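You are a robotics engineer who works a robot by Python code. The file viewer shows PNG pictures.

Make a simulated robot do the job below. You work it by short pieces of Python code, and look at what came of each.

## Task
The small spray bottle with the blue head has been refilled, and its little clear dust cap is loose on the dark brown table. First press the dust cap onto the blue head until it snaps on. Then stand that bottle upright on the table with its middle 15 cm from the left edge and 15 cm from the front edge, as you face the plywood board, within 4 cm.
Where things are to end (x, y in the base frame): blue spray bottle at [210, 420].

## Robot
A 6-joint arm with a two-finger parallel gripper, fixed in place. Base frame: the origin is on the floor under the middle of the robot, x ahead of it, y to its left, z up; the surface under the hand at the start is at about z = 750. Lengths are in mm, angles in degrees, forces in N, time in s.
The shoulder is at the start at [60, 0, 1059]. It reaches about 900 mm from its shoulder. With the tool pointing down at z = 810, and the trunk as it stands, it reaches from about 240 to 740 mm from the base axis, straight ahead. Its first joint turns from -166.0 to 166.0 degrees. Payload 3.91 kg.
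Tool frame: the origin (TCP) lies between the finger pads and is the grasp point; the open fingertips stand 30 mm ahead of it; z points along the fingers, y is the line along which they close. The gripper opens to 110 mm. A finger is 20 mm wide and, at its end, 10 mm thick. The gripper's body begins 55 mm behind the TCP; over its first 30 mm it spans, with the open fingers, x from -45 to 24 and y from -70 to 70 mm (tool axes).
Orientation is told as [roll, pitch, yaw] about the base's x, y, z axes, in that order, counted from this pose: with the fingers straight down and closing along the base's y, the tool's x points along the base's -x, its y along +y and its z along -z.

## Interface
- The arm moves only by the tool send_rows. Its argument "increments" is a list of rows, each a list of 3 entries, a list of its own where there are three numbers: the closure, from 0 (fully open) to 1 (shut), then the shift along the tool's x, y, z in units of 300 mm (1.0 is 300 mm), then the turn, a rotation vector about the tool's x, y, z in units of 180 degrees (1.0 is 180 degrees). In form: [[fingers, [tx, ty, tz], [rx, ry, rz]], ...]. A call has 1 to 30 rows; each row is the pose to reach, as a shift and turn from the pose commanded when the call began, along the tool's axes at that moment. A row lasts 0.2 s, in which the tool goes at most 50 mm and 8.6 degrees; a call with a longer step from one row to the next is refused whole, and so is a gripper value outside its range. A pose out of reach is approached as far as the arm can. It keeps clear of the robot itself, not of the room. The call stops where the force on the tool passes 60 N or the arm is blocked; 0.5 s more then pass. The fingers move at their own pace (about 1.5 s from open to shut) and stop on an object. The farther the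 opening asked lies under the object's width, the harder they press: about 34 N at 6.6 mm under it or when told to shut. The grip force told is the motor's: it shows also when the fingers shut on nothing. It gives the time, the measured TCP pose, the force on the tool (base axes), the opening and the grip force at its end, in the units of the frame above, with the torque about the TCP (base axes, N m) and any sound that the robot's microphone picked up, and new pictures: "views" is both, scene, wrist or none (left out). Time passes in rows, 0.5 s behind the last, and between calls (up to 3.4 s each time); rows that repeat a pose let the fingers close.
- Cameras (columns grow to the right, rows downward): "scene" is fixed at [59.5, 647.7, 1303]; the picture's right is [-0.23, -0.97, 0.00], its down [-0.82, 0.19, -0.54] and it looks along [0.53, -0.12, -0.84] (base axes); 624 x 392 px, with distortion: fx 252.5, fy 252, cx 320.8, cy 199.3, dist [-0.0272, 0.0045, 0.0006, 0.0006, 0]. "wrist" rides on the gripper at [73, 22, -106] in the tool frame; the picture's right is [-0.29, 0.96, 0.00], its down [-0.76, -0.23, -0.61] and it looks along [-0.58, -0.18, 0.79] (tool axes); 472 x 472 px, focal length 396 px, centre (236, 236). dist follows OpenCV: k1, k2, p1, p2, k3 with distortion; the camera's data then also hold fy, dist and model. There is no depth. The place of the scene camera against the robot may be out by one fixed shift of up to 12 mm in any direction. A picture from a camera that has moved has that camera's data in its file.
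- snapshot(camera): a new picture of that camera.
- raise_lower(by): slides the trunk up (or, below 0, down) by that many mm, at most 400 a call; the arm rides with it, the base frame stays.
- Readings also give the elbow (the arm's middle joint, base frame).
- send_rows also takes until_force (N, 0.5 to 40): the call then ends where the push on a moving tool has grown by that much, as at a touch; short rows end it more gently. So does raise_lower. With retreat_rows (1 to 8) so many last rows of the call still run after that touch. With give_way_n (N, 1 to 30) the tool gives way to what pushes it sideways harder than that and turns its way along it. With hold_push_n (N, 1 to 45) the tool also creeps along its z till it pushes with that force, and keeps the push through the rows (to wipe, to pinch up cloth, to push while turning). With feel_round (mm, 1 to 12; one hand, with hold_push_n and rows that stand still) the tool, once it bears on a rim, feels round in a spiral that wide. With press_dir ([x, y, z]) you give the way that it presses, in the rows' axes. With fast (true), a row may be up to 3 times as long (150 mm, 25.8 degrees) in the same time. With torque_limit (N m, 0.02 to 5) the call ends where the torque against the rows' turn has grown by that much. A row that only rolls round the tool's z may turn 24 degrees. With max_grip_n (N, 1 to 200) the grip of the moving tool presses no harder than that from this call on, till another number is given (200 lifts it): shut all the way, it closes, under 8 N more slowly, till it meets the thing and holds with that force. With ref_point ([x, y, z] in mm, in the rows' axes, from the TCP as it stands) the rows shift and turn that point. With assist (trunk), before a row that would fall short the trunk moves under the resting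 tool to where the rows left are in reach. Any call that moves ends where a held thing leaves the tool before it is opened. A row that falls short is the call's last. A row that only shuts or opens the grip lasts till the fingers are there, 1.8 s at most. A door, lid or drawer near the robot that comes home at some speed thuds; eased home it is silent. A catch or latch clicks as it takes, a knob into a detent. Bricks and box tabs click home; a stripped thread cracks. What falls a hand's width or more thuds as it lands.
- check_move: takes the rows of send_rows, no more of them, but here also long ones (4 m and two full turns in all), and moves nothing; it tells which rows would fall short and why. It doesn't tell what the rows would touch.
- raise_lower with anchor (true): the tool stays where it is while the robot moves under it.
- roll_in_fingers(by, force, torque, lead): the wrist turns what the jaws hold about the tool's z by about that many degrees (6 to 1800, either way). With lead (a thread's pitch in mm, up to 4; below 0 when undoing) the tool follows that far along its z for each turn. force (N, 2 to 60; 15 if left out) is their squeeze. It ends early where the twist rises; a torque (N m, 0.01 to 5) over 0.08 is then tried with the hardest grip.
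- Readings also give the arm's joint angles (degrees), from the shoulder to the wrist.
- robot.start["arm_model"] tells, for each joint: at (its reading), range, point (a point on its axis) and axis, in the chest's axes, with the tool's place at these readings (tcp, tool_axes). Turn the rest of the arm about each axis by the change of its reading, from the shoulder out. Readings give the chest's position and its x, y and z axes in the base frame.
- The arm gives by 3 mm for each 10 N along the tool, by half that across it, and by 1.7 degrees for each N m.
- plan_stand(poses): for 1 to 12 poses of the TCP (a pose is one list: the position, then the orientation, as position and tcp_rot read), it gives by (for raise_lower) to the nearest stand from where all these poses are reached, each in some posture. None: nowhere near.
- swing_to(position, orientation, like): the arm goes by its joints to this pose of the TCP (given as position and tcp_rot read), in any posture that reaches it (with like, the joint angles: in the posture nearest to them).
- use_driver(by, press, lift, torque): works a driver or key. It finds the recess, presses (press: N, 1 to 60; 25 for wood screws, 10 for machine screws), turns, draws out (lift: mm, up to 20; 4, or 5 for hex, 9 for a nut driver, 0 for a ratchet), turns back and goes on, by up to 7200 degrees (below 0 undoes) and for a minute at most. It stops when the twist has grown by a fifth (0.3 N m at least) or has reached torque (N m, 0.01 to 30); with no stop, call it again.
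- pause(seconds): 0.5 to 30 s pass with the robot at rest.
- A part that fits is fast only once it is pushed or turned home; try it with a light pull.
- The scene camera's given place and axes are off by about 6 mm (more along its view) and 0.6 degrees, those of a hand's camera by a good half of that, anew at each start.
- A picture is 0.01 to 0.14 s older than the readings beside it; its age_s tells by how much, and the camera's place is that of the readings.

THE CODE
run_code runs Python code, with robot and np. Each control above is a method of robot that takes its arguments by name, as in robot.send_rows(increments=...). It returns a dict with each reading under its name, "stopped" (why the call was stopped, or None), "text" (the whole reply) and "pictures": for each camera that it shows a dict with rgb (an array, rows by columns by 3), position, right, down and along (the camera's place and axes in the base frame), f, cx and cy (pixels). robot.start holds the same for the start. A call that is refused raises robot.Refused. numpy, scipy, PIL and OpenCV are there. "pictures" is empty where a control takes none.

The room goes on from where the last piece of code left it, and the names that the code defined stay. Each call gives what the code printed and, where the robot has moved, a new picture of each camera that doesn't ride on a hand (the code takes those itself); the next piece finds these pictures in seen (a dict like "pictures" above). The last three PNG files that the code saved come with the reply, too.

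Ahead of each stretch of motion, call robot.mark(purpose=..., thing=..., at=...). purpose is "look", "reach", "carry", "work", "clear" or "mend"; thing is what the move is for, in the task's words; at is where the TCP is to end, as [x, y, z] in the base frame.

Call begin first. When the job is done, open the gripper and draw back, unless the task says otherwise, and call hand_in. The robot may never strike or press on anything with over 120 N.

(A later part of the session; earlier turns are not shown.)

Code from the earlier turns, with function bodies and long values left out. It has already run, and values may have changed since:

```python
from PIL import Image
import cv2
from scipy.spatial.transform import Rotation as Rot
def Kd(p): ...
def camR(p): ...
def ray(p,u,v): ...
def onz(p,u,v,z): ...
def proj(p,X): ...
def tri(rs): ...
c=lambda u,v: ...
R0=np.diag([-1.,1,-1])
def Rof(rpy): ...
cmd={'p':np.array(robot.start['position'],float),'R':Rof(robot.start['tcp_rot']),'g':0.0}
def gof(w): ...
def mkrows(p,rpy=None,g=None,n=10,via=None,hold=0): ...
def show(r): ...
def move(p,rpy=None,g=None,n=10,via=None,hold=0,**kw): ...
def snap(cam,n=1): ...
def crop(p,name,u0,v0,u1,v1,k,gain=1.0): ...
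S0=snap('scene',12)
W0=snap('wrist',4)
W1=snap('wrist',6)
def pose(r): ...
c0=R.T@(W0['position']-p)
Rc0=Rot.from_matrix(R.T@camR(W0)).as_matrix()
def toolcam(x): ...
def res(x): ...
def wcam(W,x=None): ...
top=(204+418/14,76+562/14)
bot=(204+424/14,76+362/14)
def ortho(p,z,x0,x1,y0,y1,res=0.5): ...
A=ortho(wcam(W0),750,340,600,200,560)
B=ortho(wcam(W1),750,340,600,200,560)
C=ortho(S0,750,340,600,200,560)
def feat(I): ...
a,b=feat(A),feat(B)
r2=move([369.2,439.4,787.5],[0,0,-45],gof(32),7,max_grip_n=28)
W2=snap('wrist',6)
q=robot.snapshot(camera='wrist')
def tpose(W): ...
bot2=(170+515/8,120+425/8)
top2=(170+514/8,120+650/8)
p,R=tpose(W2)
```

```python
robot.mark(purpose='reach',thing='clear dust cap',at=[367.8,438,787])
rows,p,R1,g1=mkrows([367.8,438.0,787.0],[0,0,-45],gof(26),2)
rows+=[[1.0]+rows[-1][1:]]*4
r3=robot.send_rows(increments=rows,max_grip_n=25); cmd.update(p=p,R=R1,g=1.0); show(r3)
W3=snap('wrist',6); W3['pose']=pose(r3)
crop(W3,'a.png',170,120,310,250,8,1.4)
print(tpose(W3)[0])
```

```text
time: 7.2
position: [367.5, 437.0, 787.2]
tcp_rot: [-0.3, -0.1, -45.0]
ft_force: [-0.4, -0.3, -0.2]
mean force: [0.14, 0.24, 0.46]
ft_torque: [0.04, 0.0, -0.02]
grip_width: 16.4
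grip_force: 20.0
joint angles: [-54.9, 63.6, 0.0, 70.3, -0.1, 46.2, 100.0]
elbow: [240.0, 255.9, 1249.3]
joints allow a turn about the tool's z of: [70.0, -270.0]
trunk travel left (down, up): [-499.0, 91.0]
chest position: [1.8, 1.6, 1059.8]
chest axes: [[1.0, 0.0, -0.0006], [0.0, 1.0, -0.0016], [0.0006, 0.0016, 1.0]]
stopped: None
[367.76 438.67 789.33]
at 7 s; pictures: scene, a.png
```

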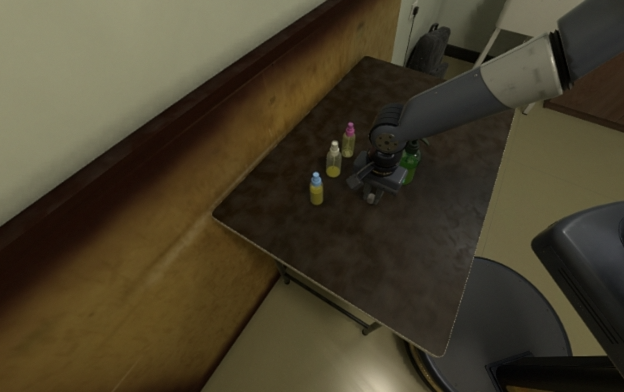

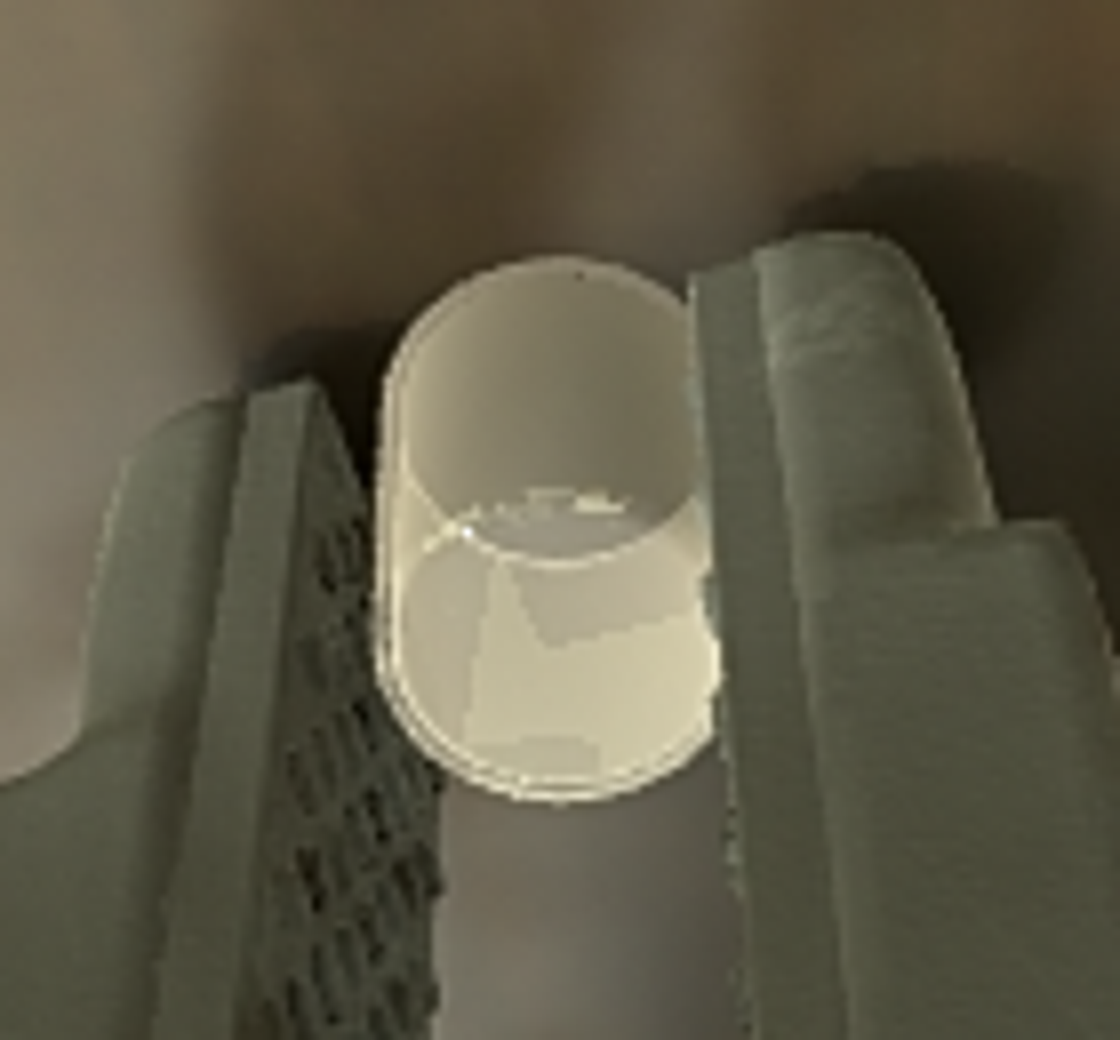

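```python
robot.mark(purpose='carry',thing='clear dust cap',at=[404,573.5,918])
r4=move([404,573.5,918],[0,0,-45],None,11,via=[[367.8,438,890],[380,485,922]])
W4=snap('wrist',8); W4['pose']=pose(r4); S4=snap('scene',16)
crop(W4,'w.png',0,0,472,472,2)
crop(W4,'a.png',170,40,310,240,6,1.2)
crop(S4,'s.png',285,130,350,215,12,1.6)
print(tpose(W4)[0])
```

```text
time: 9.8
position: [402.5, 571.8, 917.4]
tcp_rot: [-0.4, -0.2, -45.0]
ft_force: [-0.5, 1.3, 0.0]
ft_torque: [-0.01, 0.05, 0.0]
grip_width: 16.4
grip_force: 20.0
joint angles: [-59.0, 72.0, 0.0, 25.9, -0.1, 82.3, 104.1]
elbow: [235.3, 290.3, 1199.7]
joints allow a turn about the tool's z of: [60.0, -270.0]
trunk travel left (down, up): [-499.0, 91.0]
chest position: [1.0, 3.0, 1060.3]
chest axes: [[1.0, 0.0, -0.0007], [0.0, 1.0, -0.0021], [0.0007, 0.0021, 1.0]]
stopped: None
[401.   573.29 919.25]
at 10 s; pictures: scene, w.png, a.png, s.png
```

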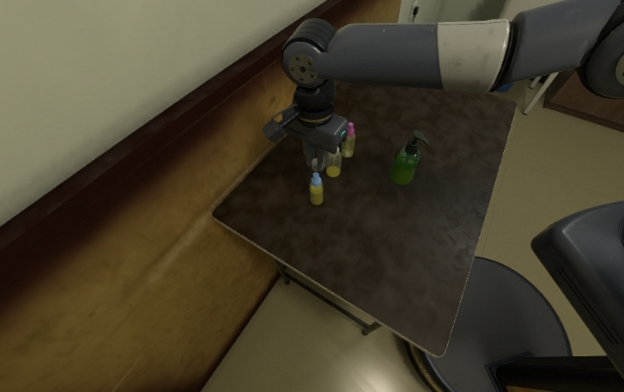

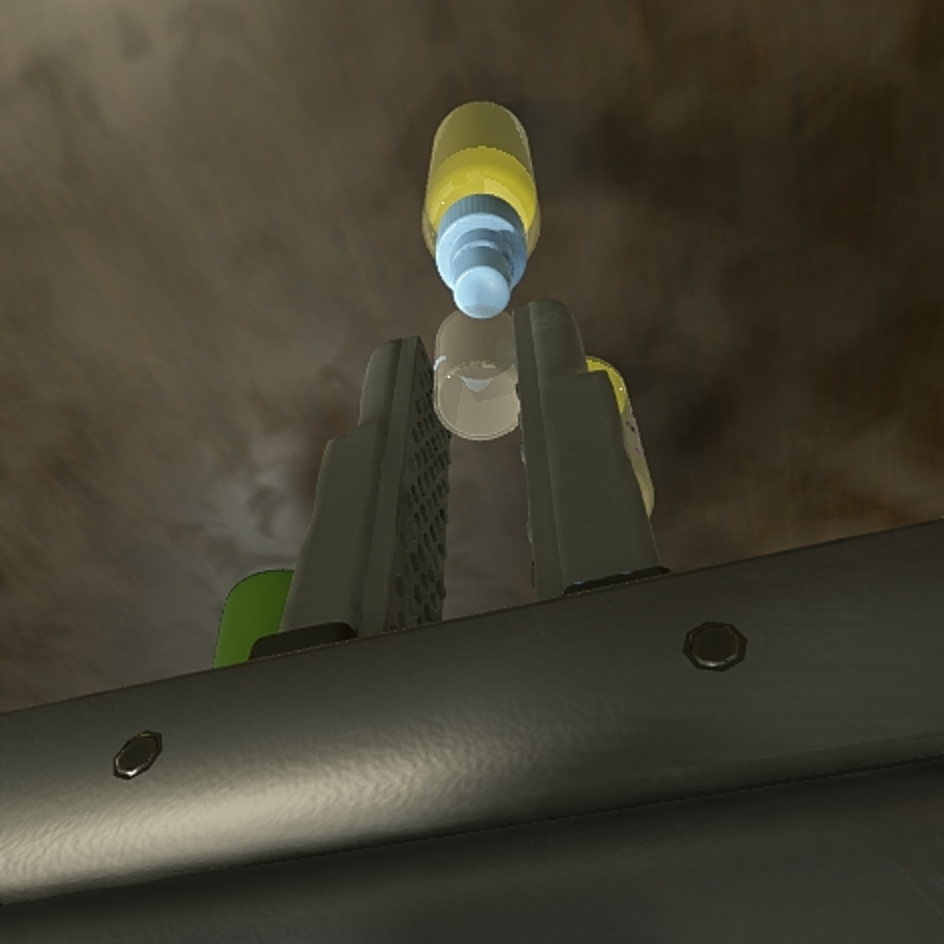

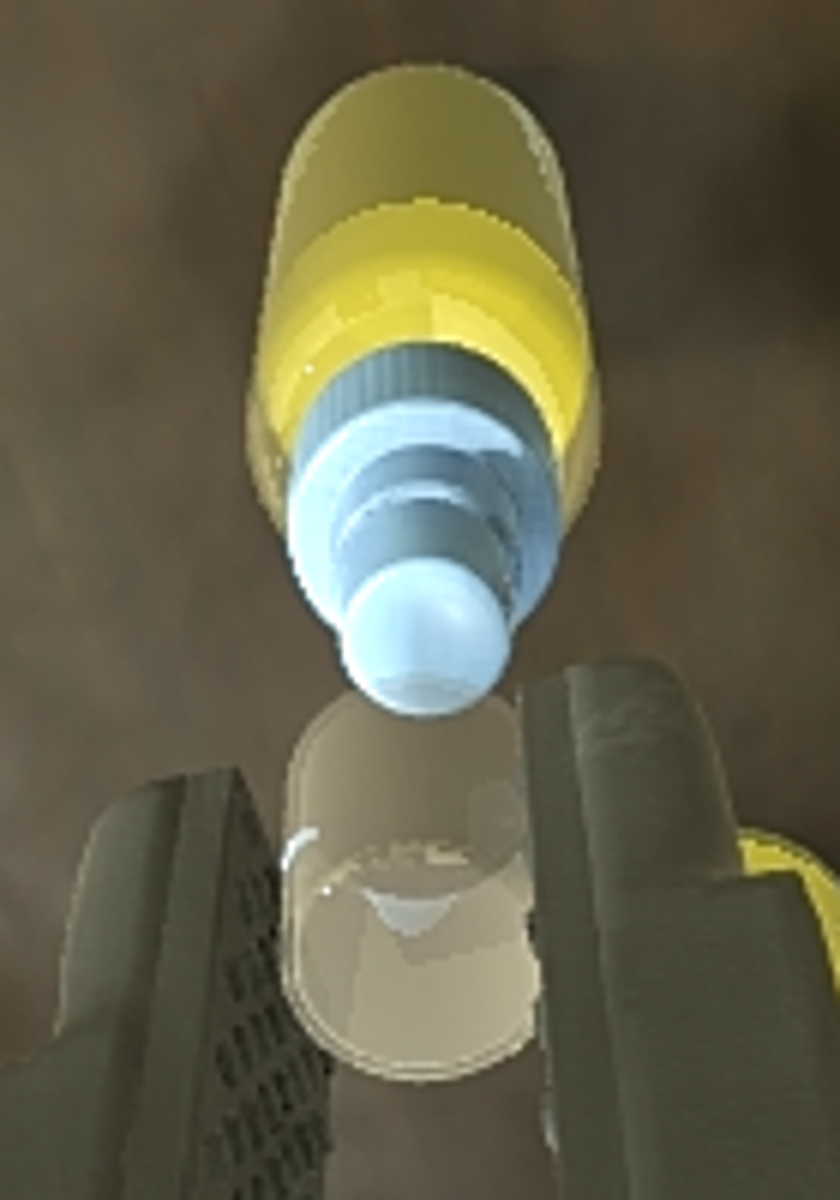

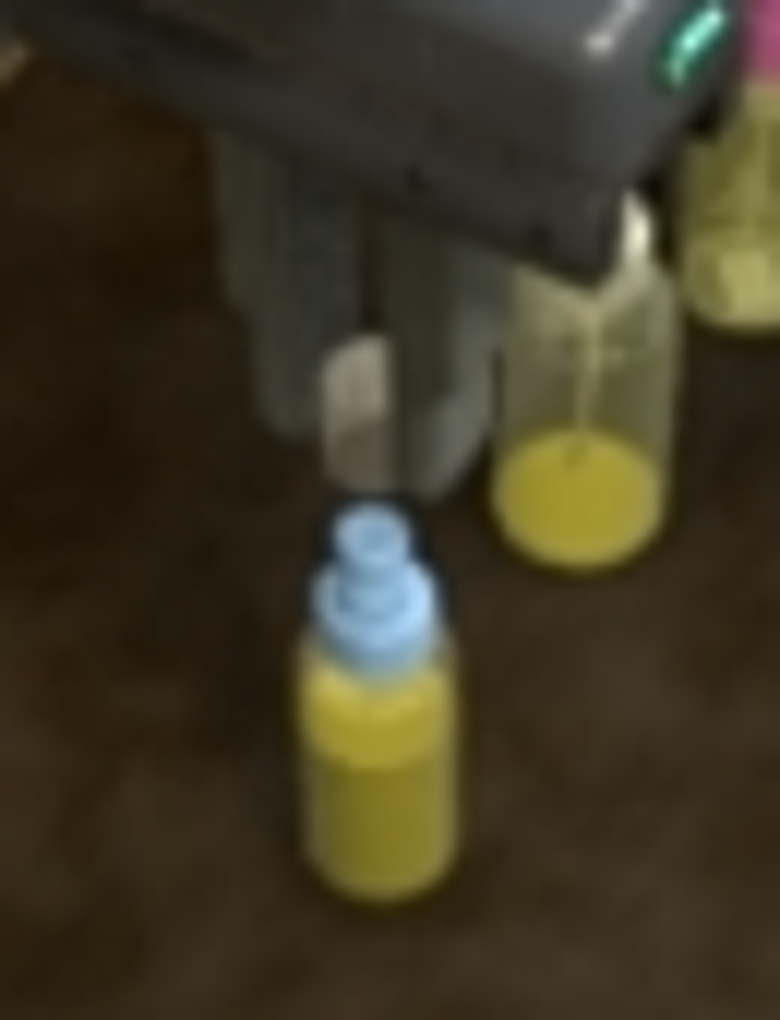

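```python
crop(W4,'a.png',205,44,277,116,14,1.3)
crop(W4,'b.png',205,92,277,164,14,1.0)
crop(W4,'c.png',205,150,277,222,14,1.6)
C4=wcam(W4); p4,R4=tpose(W4)
a=lambda u,v:(170+u/6,40+v/6)
for z in (750,751,752): 
    X=onz(C4,*a(425,65),z); d=X-C4['position']; d[2]=0; d/=np.linalg.norm(d); print('near edge',X,'centre',X+16*d)
ht=a(426,637)
for z in (848,850,852,854,856): 
    X=onz(C4,*ht,z); print(X,R4.T@(X-p4),170/6/395.5*((X-C4['position'])@C4['along']))
print(tri([ray(C4,*ht),ray(S4,285+371/12,130+537/12)]))
```

```text
near edge [395.21 586.55 750.  ] centre [403.26 572.72 750.  ]
near edge [395.09 586.75 751.  ] centre [403.14 572.92 751.  ]
near edge [394.97 586.95 752.  ] centre [403.03 573.12 752.  ]
[403.77 569.58 848.  ] [-4.25 -0.29 71.28] 13.295257539804119
[403.31 570.4  850.  ] [-3.35 -0.05 69.27] 13.14076787807439
[402.85 571.23 852.  ] [-2.45  0.19 67.27] 12.986278216344665
[402.38 572.05 854.  ] [-1.55  0.43 65.26] 12.831788554614937
[401.92 572.87 856.  ] [-0.65  0.67 63.26] 12.677298892885215
(array([398.55, 578.9 , 869.83]), [0.34, 0.34])
at 10 s; pictures: a.png, b.png, c.png
```

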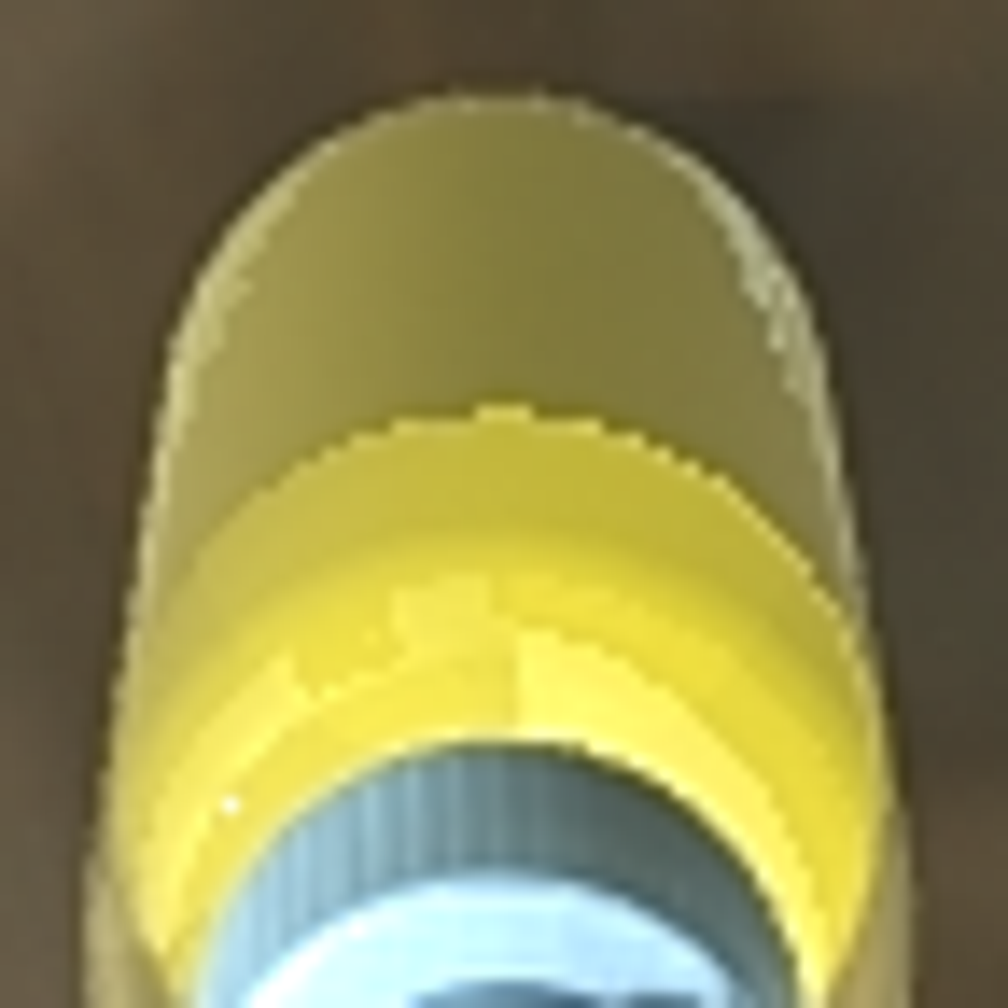

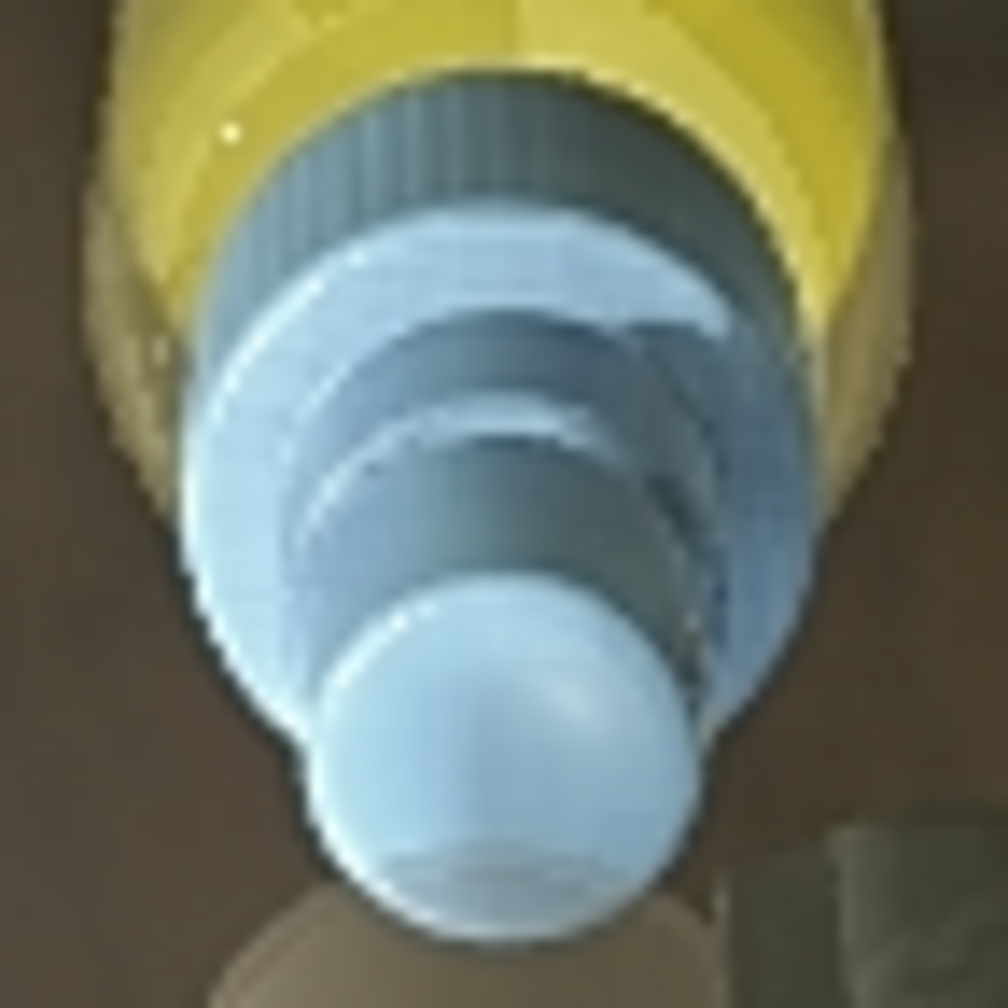

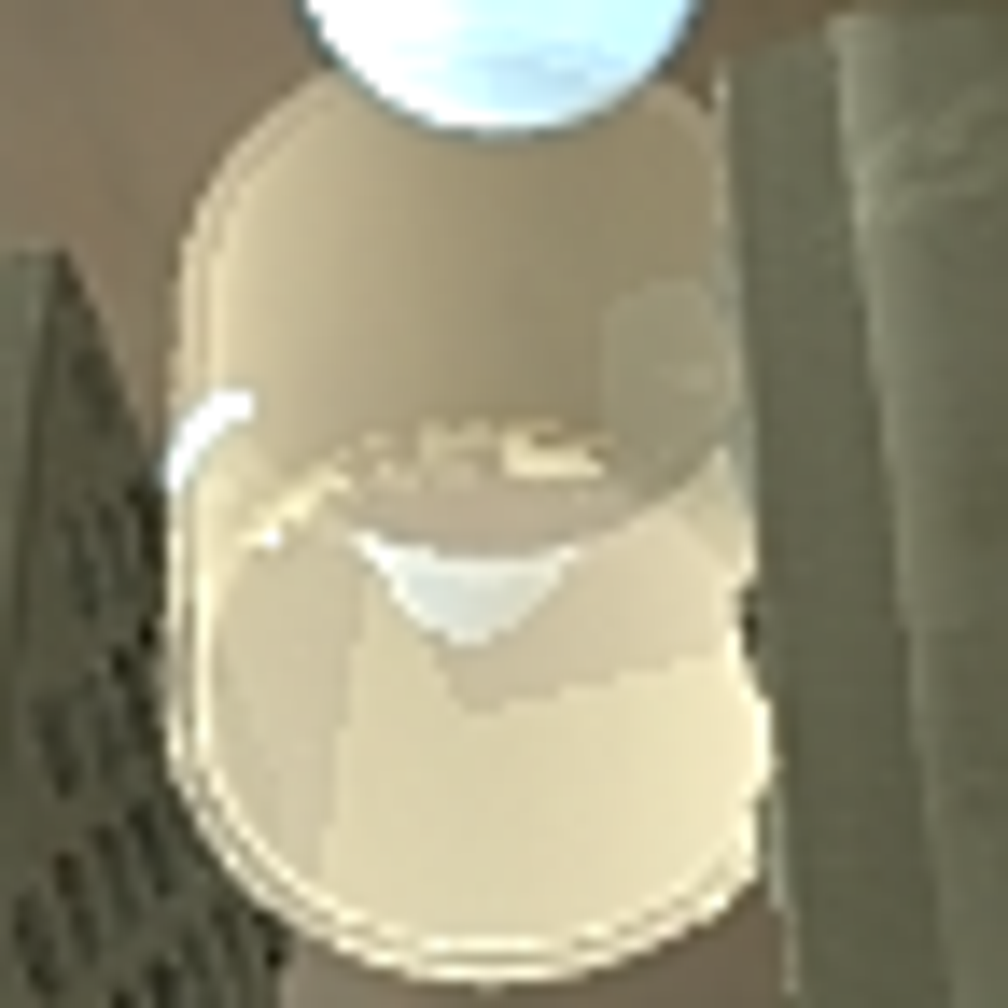

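```python
from scipy.ndimage import map_coordinates
def prof(p,v,u0,u1,ch=None):
    us=np.arange(u0,u1,0.05); I=p['avg'].mean(2) if ch is None else p['avg'][...,ch]
    return us,map_coordinates(I,[np.full_like(us,v-0.5),us-0.5],order=3)
def edge(p,v,u0,u1,sign):
    us,I=prof(p,v,u0,u1); g=np.gradient(I)*sign; k=g.argmax(); w=np.clip(g-0.5*g[k],0,None)*(abs(us-us[k])<1.5)
    return (us*w).sum()/w.sum()
print('bottle in scene')
for v in list(np.arange(173.5,184,1))+list(np.arange(187.5,201,2)):
    l=edge(S4,v,307,315.5,1);r_=edge(S4,v,316.5,325,-1); print(v,round(l,2),round(r_,2),round((l+r_)/2,2),round(r_-l,2))
print('cap held')
for v in np.arange(160.5,170,1): print(v,round(edge(S4,v,309,315,1),2))
print('cap on table')
for v in np.arange(195.5,203,1):
    l=edge(S0,v,364,370,1);r_=edge(S0,v,372,378,-1); print(v,round(l,2),round(r_,2),round(r_-l,2))
print(proj(S0,[np.array([375,441,760])+s*8.9*np.array([.548,.836,0]) for s in(-1,1)]))
print('depth',(np.array([410,576,885])-S0['position'])@S0['along'])
print('bottle in wrist')
for v in (70,74,78,82,86,90,110,112,127,129,145,147):
    l=edge(W4,v,208,230,1);r_=edge(W4,v,250,275,-1); print(v,round(l,2),round(r_,2),round((l+r_)/2,2),round(r_-l,2))
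for v in (170,174,178,186,190,198): print(v,round(edge(W4,v,215,219.5,1),2),round(edge(W3,v,215,219.5,1),2),round(edge(W2,v,208,213.5,1),2),round(edge(W2,v,255,261,-1),2))
```

```text
bottle in scene
173.5 313.2 318.71 315.96 5.51
174.5 312.99 319.08 316.04 6.09
175.5 313.12 319.1 316.11 5.98
176.5 313.45 319.29 316.37 5.84
177.5 311.87 320.26 316.06 8.39
178.5 311.39 320.98 316.19 9.59
179.5 311.17 321.11 316.14 9.94
180.5 311.28 321.18 316.23 9.89
181.5 311.59 321.34 316.47 9.74
182.5 312.59 321.64 317.11 9.05
183.5 310.1 322.3 316.2 12.2
187.5 310.12 322.74 316.43 12.62
189.5 309.99 322.94 316.47 12.95
191.5 310.38 322.92 316.65 12.54
193.5 310.08 322.96 316.52 12.87
195.5 310.33 322.94 316.63 12.6
197.5 310.43 322.95 316.69 12.52
199.5 310.47 322.96 316.71 12.49
cap held
160.5 312.15
161.5 311.97
162.5 311.99
163.5 312.1
164.5 312.0
165.5 312.0
166.5 311.91
167.5 311.9
168.5 311.99
169.5 312.2
cap on table
195.5 368.01 374.25 6.24
196.5 367.9 374.71 6.82
197.5 367.73 374.77 7.04
198.5 367.25 374.36 7.11
199.5 366.96 374.21 7.25
200.5 366.75 374.0 7.25
201.5 367.04 373.71 6.67
202.5 367.74 373.46 5.73
[[374.46 199.78]
 [367.71 197.79]]
depth 545.35948
bottle in wrist
70 217.04 264.0 240.52 46.96
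74 216.24 264.55 240.4 48.32
78 215.9 265.08 240.49 49.18
82 215.02 266.04 240.53 51.02
86 214.72 266.85 240.79 52.13
90 213.94 266.15 240.05 52.21
110 211.08 252.27 231.68 41.19
112 211.15 255.24 233.2 44.08
127 217.98 265.55 241.76 47.58
129 217.92 264.19 241.05 46.27
145 225.98 255.97 240.97 29.99
147 226.83 254.99 240.91 28.16
170 217.92 217.9 212.55 256.09
174 217.9 217.69 211.93 256.94
178 217.18 217.27 211.9 256.98
186 216.94 216.89 211.1 257.03
190 216.93 216.94 210.97 257.04
198 218.9 218.95 210.9 257.07
at 10 s; pictures: none, as the robot has not moved
```

```python
robot.mark(purpose='carry',thing='clear dust cap',at=[404,574,898])
r5=move([404,574.0,898],None,None,5,until_force=3)
W5=snap('wrist',8); W5['pose']=pose(r5); S5=snap('scene',16)
crop(W5,'a.png',190,100,290,230,9,1.1)
crop(S5,'s.png',285,130,350,215,12,1.6)
print(tpose(W5)[0])
for v in np.arange(165.5,177,1): print(v,round(edge(S5,v,309,315,1),2))
```

```text
time: 11.2
position: [403.8, 573.5, 897.6]
tcp_rot: [-0.3, -0.1, -45.0]
ft_force: [1.4, -0.1, 0.4]
ft_torque: [0.02, 0.01, 0.0]
grip_width: 16.4
grip_force: 20.3
joint angles: [-59.1, 73.8, 0.0, 25.8, 0.0, 80.6, 104.1]
elbow: [235.0, 292.4, 1190.6]
joints allow a turn about the tool's z of: [60.0, -270.0]
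trunk travel left (down, up): [-499.0, 91.0]
chest position: [1.0, 2.8, 1060.3]
chest axes: [[1.0, 0.0, -0.0006], [0.0, 1.0, -0.0019], [0.0006, 0.0019, 1.0]]
stopped: None
[401.43 575.06 898.86]
165.5 312.57
166.5 311.71
167.5 311.27
168.5 311.38
169.5 311.5
170.5 311.4
171.5 311.37
172.5 311.11
173.5 311.08
174.5 311.59
175.5 312.83
176.5 313.32
at 11 s; pictures: scene, a.png, s.png
```

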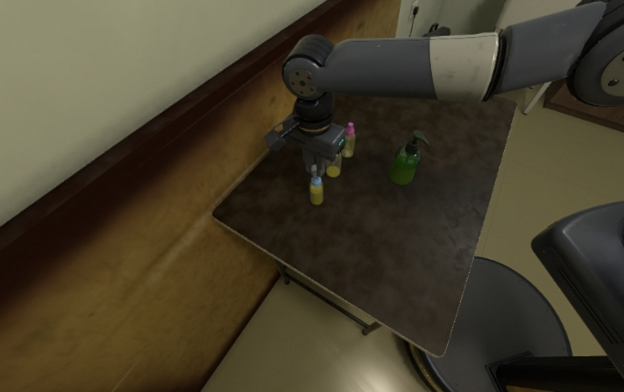

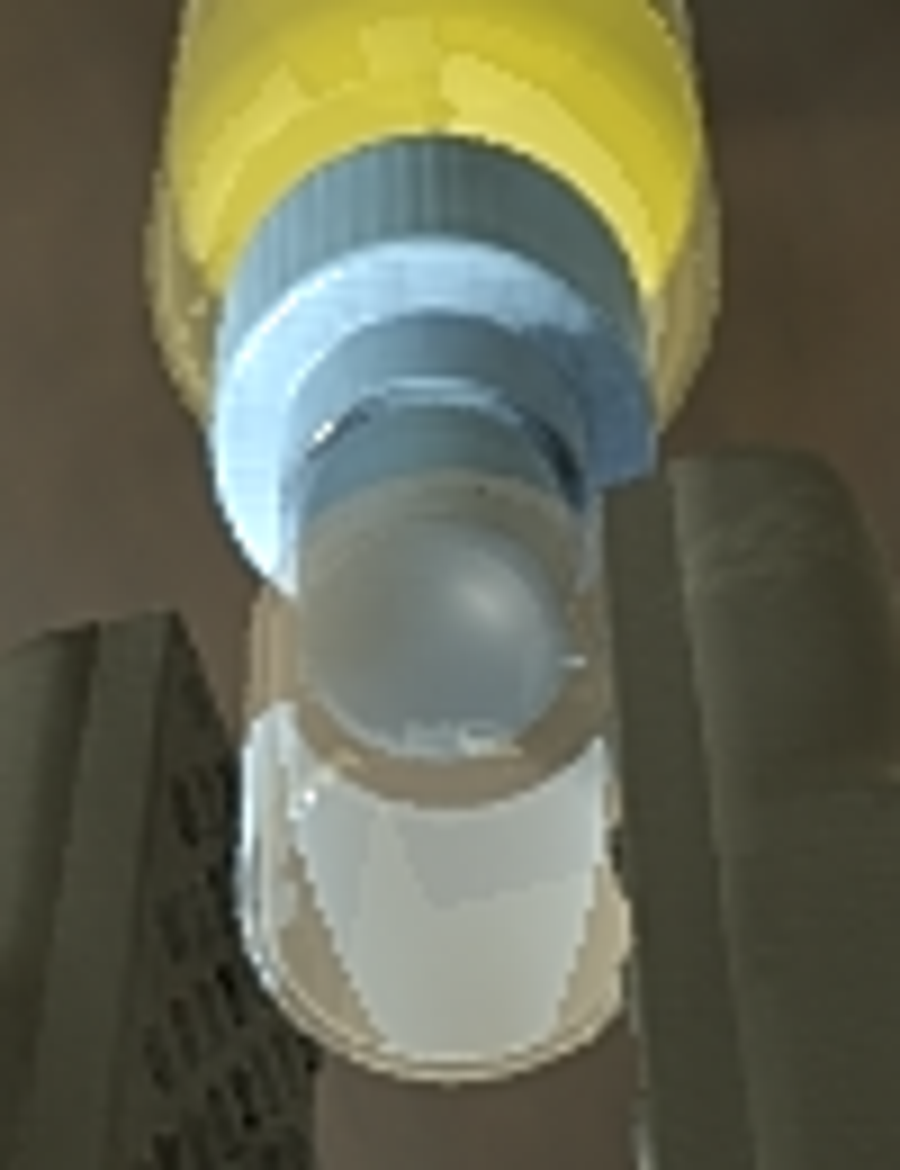

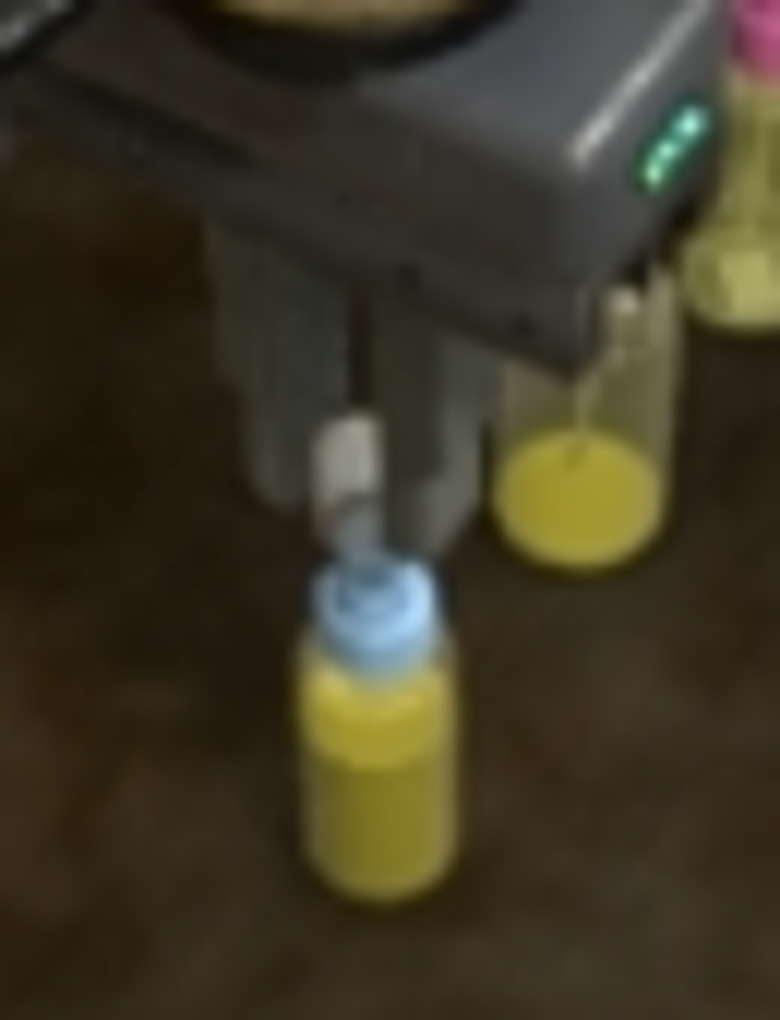

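```python
def path(pts,g=None,**kw):
    p0,Rs=cmd['p'],cmd['R']; g=cmd['g'] if g is None else g
    rows=[[float(g),(Rs.T@(np.array(q,float)-p0)/300).tolist(),[0,0,0]] for q in pts]
    r=robot.send_rows(increments=rows,**kw)
    cmd.update(p=np.array(pts[-1],float),g=g)
    if r['stopped']: cmd['p']=np.array(r['position'],float)
    show(r); return r
robot.mark(purpose='work',thing='clear dust cap onto the blue head',at=[403.8,572.8,876])
r6=path([[403.8,572.8,z] for z in (897.5,896.5,895.2,893.8,892.4,891,889.5,888,886.5)],until_force=2.5)
W6=snap('wrist',8); W6['pose']=pose(r6); S6=snap('scene',16)
crop(W6,'a.png',190,100,290,230,9,1.1)
crop(S6,'s.png',285,130,350,215,12,1.6)
print(tpose(W6)[0])
for v in np.arange(168.5,177,1): print(v,round(edge(S6,v,309,315,1),2))
```

```text
time: 13.4
position: [404.1, 573.6, 888.5]
tcp_rot: [-0.3, -0.1, -45.0]
ft_force: [0.0, 0.2, -0.1]
ft_torque: [0.0, -0.01, 0.0]
grip_width: 16.4
grip_force: 21.0
joint angles: [-59.0, 74.3, 0.0, 26.6, 0.0, 79.2, 104.0]
elbow: [235.5, 293.9, 1185.4]
joints allow a turn about the tool's z of: [60.0, -270.0]
trunk travel left (down, up): [-499.0, 91.0]
chest position: [0.9, 2.8, 1060.3]
chest axes: [[1.0, 0.0, -0.0006], [0.0, 1.0, -0.0019], [0.0006, 0.0019, 1.0]]
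stopped: None
[401.9  574.26 888.38]
168.5 313.02
169.5 312.28
170.5 312.03
171.5 311.95
172.5 311.89
173.5 311.84
174.5 311.9
175.5 311.91
176.5 312.01
at 13 s; pictures: scene, a.png, s.png
```

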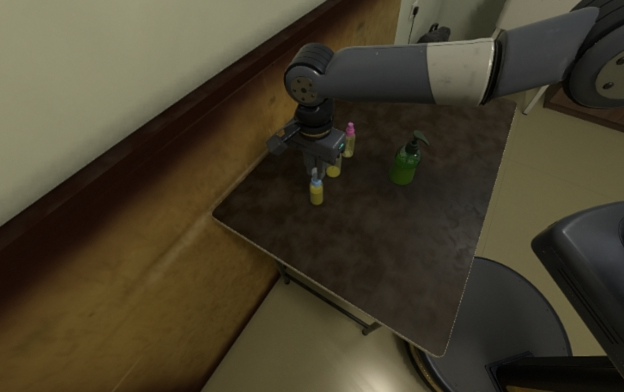

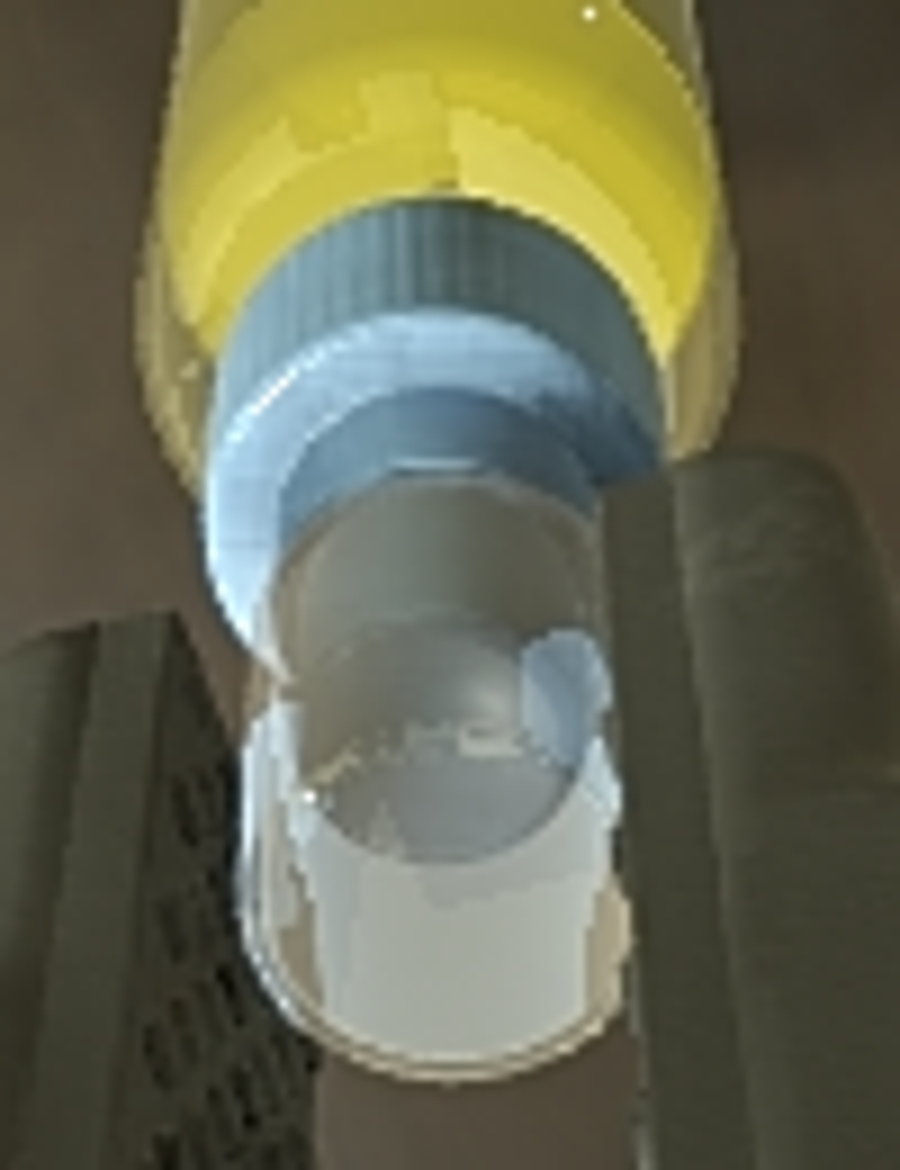

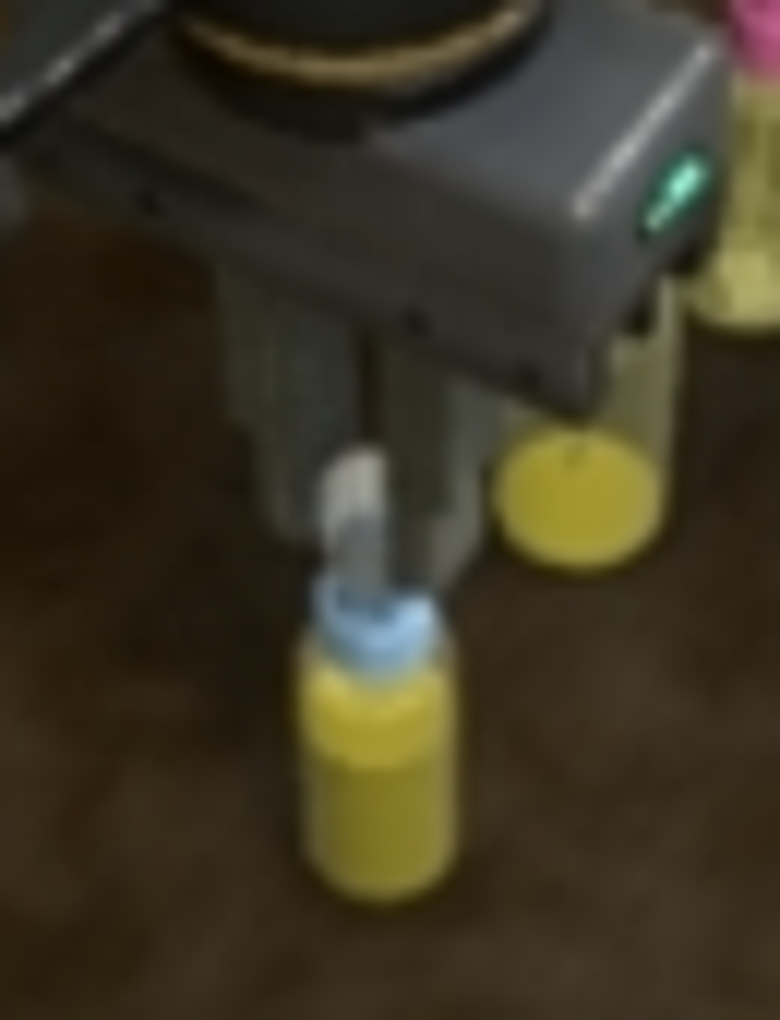

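```python
robot.mark(purpose='work',thing='clear dust cap onto the blue head',at=[403.2,572.7,876])
r7=path([[403.2,572.7,z] for z in np.arange(885.5,867,-1.0)],until_force=20)
W7=snap('wrist',8); W7['pose']=pose(r7); S7=snap('scene',16)
crop(W7,'a.png',190,100,290,230,9,1.1)
crop(S7,'s.png',285,130,350,215,12,1.6)
print(tpose(W7)[0])
```

```text
time: 17.4
position: [403.2, 574.5, 875.7]
tcp_rot: [0.0, -0.2, -45.1]
ft_force: [0.4, -1.6, 15.8]
ft_torque: [-0.1, -0.02, 0.02]
grip_width: 16.4
grip_force: 20.4
joint angles: [-59.2, 75.4, 0.0, 26.5, -0.2, 78.1, 104.3]
elbow: [240.6, 298.6, 1180.9]
joints allow a turn about the tool's z of: [60.0, -270.0]
trunk travel left (down, up): [-499.0, 91.0]
chest position: [0.1, -0.1, 1059.6]
chest axes: [[1.0, -0.0001, 0.0], [0.0001, 1.0, -0.001], [0.0, 0.001, 1.0]]
heard: snap
stopped: None
[400.71 574.98 877.24]
at 17 s; pictures: scene, a.png, s.png
```

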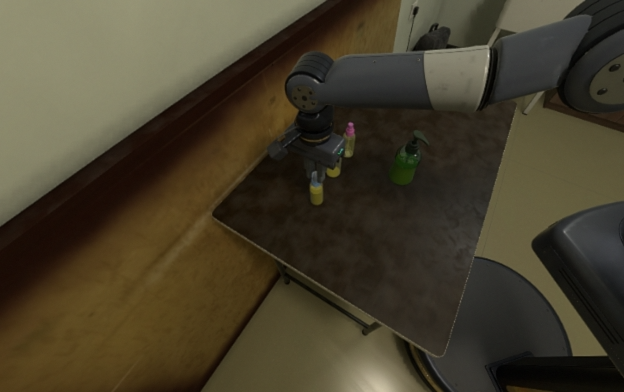

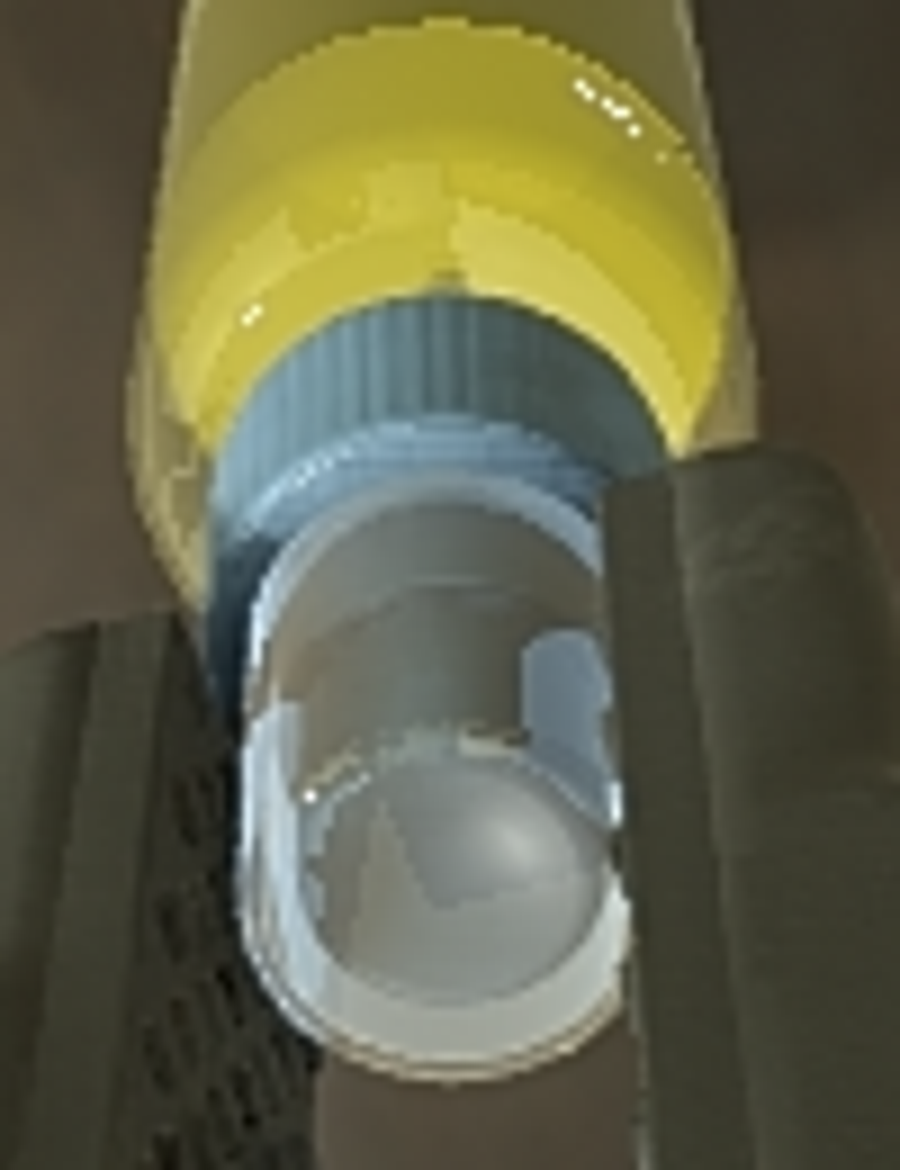

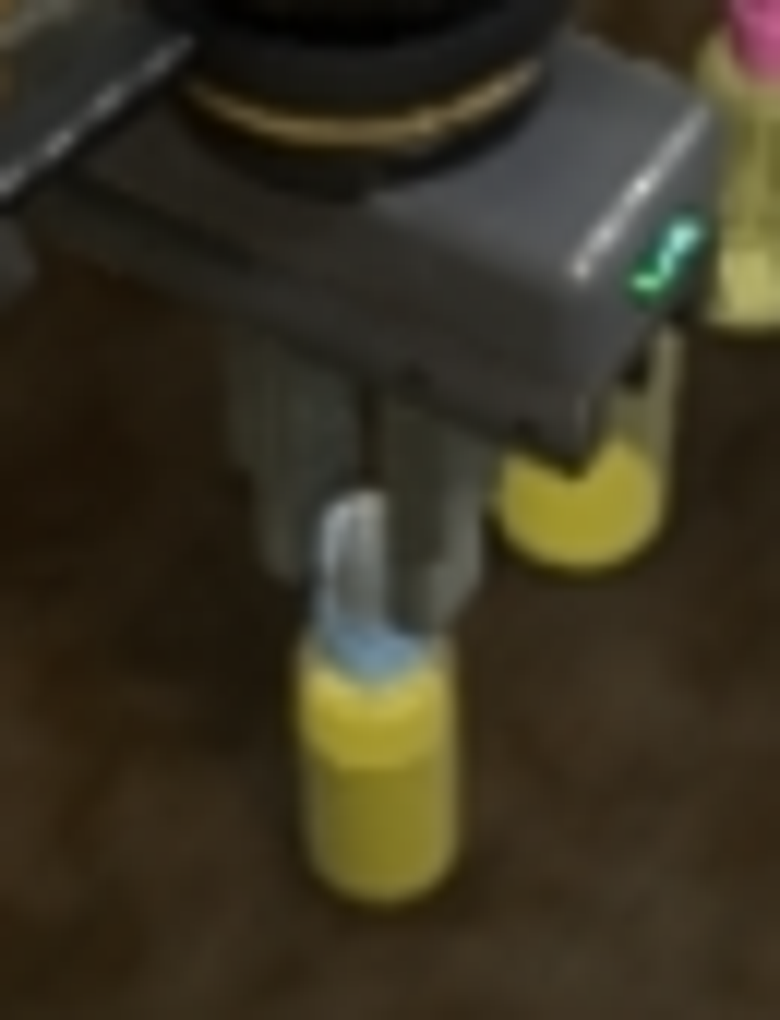

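```python
robot.mark(purpose='work',thing='clear dust cap, light pull to check that it holds',at=[403.2,572.7,884])
r8=path([[403.2,572.7,z] for z in (870,873,875.5,878,881,884)])
W8=snap('wrist',8); W8['pose']=pose(r8); S8=snap('scene',16)
crop(W8,'a.png',190,100,290,230,9,1.1)
crop(S8,'s.png',285,130,350,215,12,1.6)
Image.fromarray(np.hstack([W7['avg'][50:240,180:300],W8['avg'][50:240,180:300]]).astype(np.uint8)).resize((1200,950),Image.BICUBIC).save('b.png')
print(tpose(W8)[0])
```

```text
time: 19.0
position: [402.2, 572.7, 884.3]
tcp_rot: [-0.2, -0.1, -45.0]
ft_force: [0.3, 0.5, -0.4]
ft_torque: [0.04, 0.03, 0.02]
grip_width: 16.4
grip_force: 19.8
joint angles: [-59.0, 74.5, 0.0, 26.8, 0.0, 78.8, 104.1]
elbow: [237.1, 294.3, 1182.1]
joints allow a turn about the tool's z of: [60.0, -270.0]
trunk travel left (down, up): [-499.0, 91.0]
chest position: [-0.2, 1.6, 1059.5]
chest axes: [[1.0, 0.0, -0.0006], [0.0, 1.0, -0.0019], [0.0006, 0.0019, 1.0]]
stopped: None
[402.3  573.2  884.72]
at 19 s; pictures: scene, a.png, s.png, b.png
```

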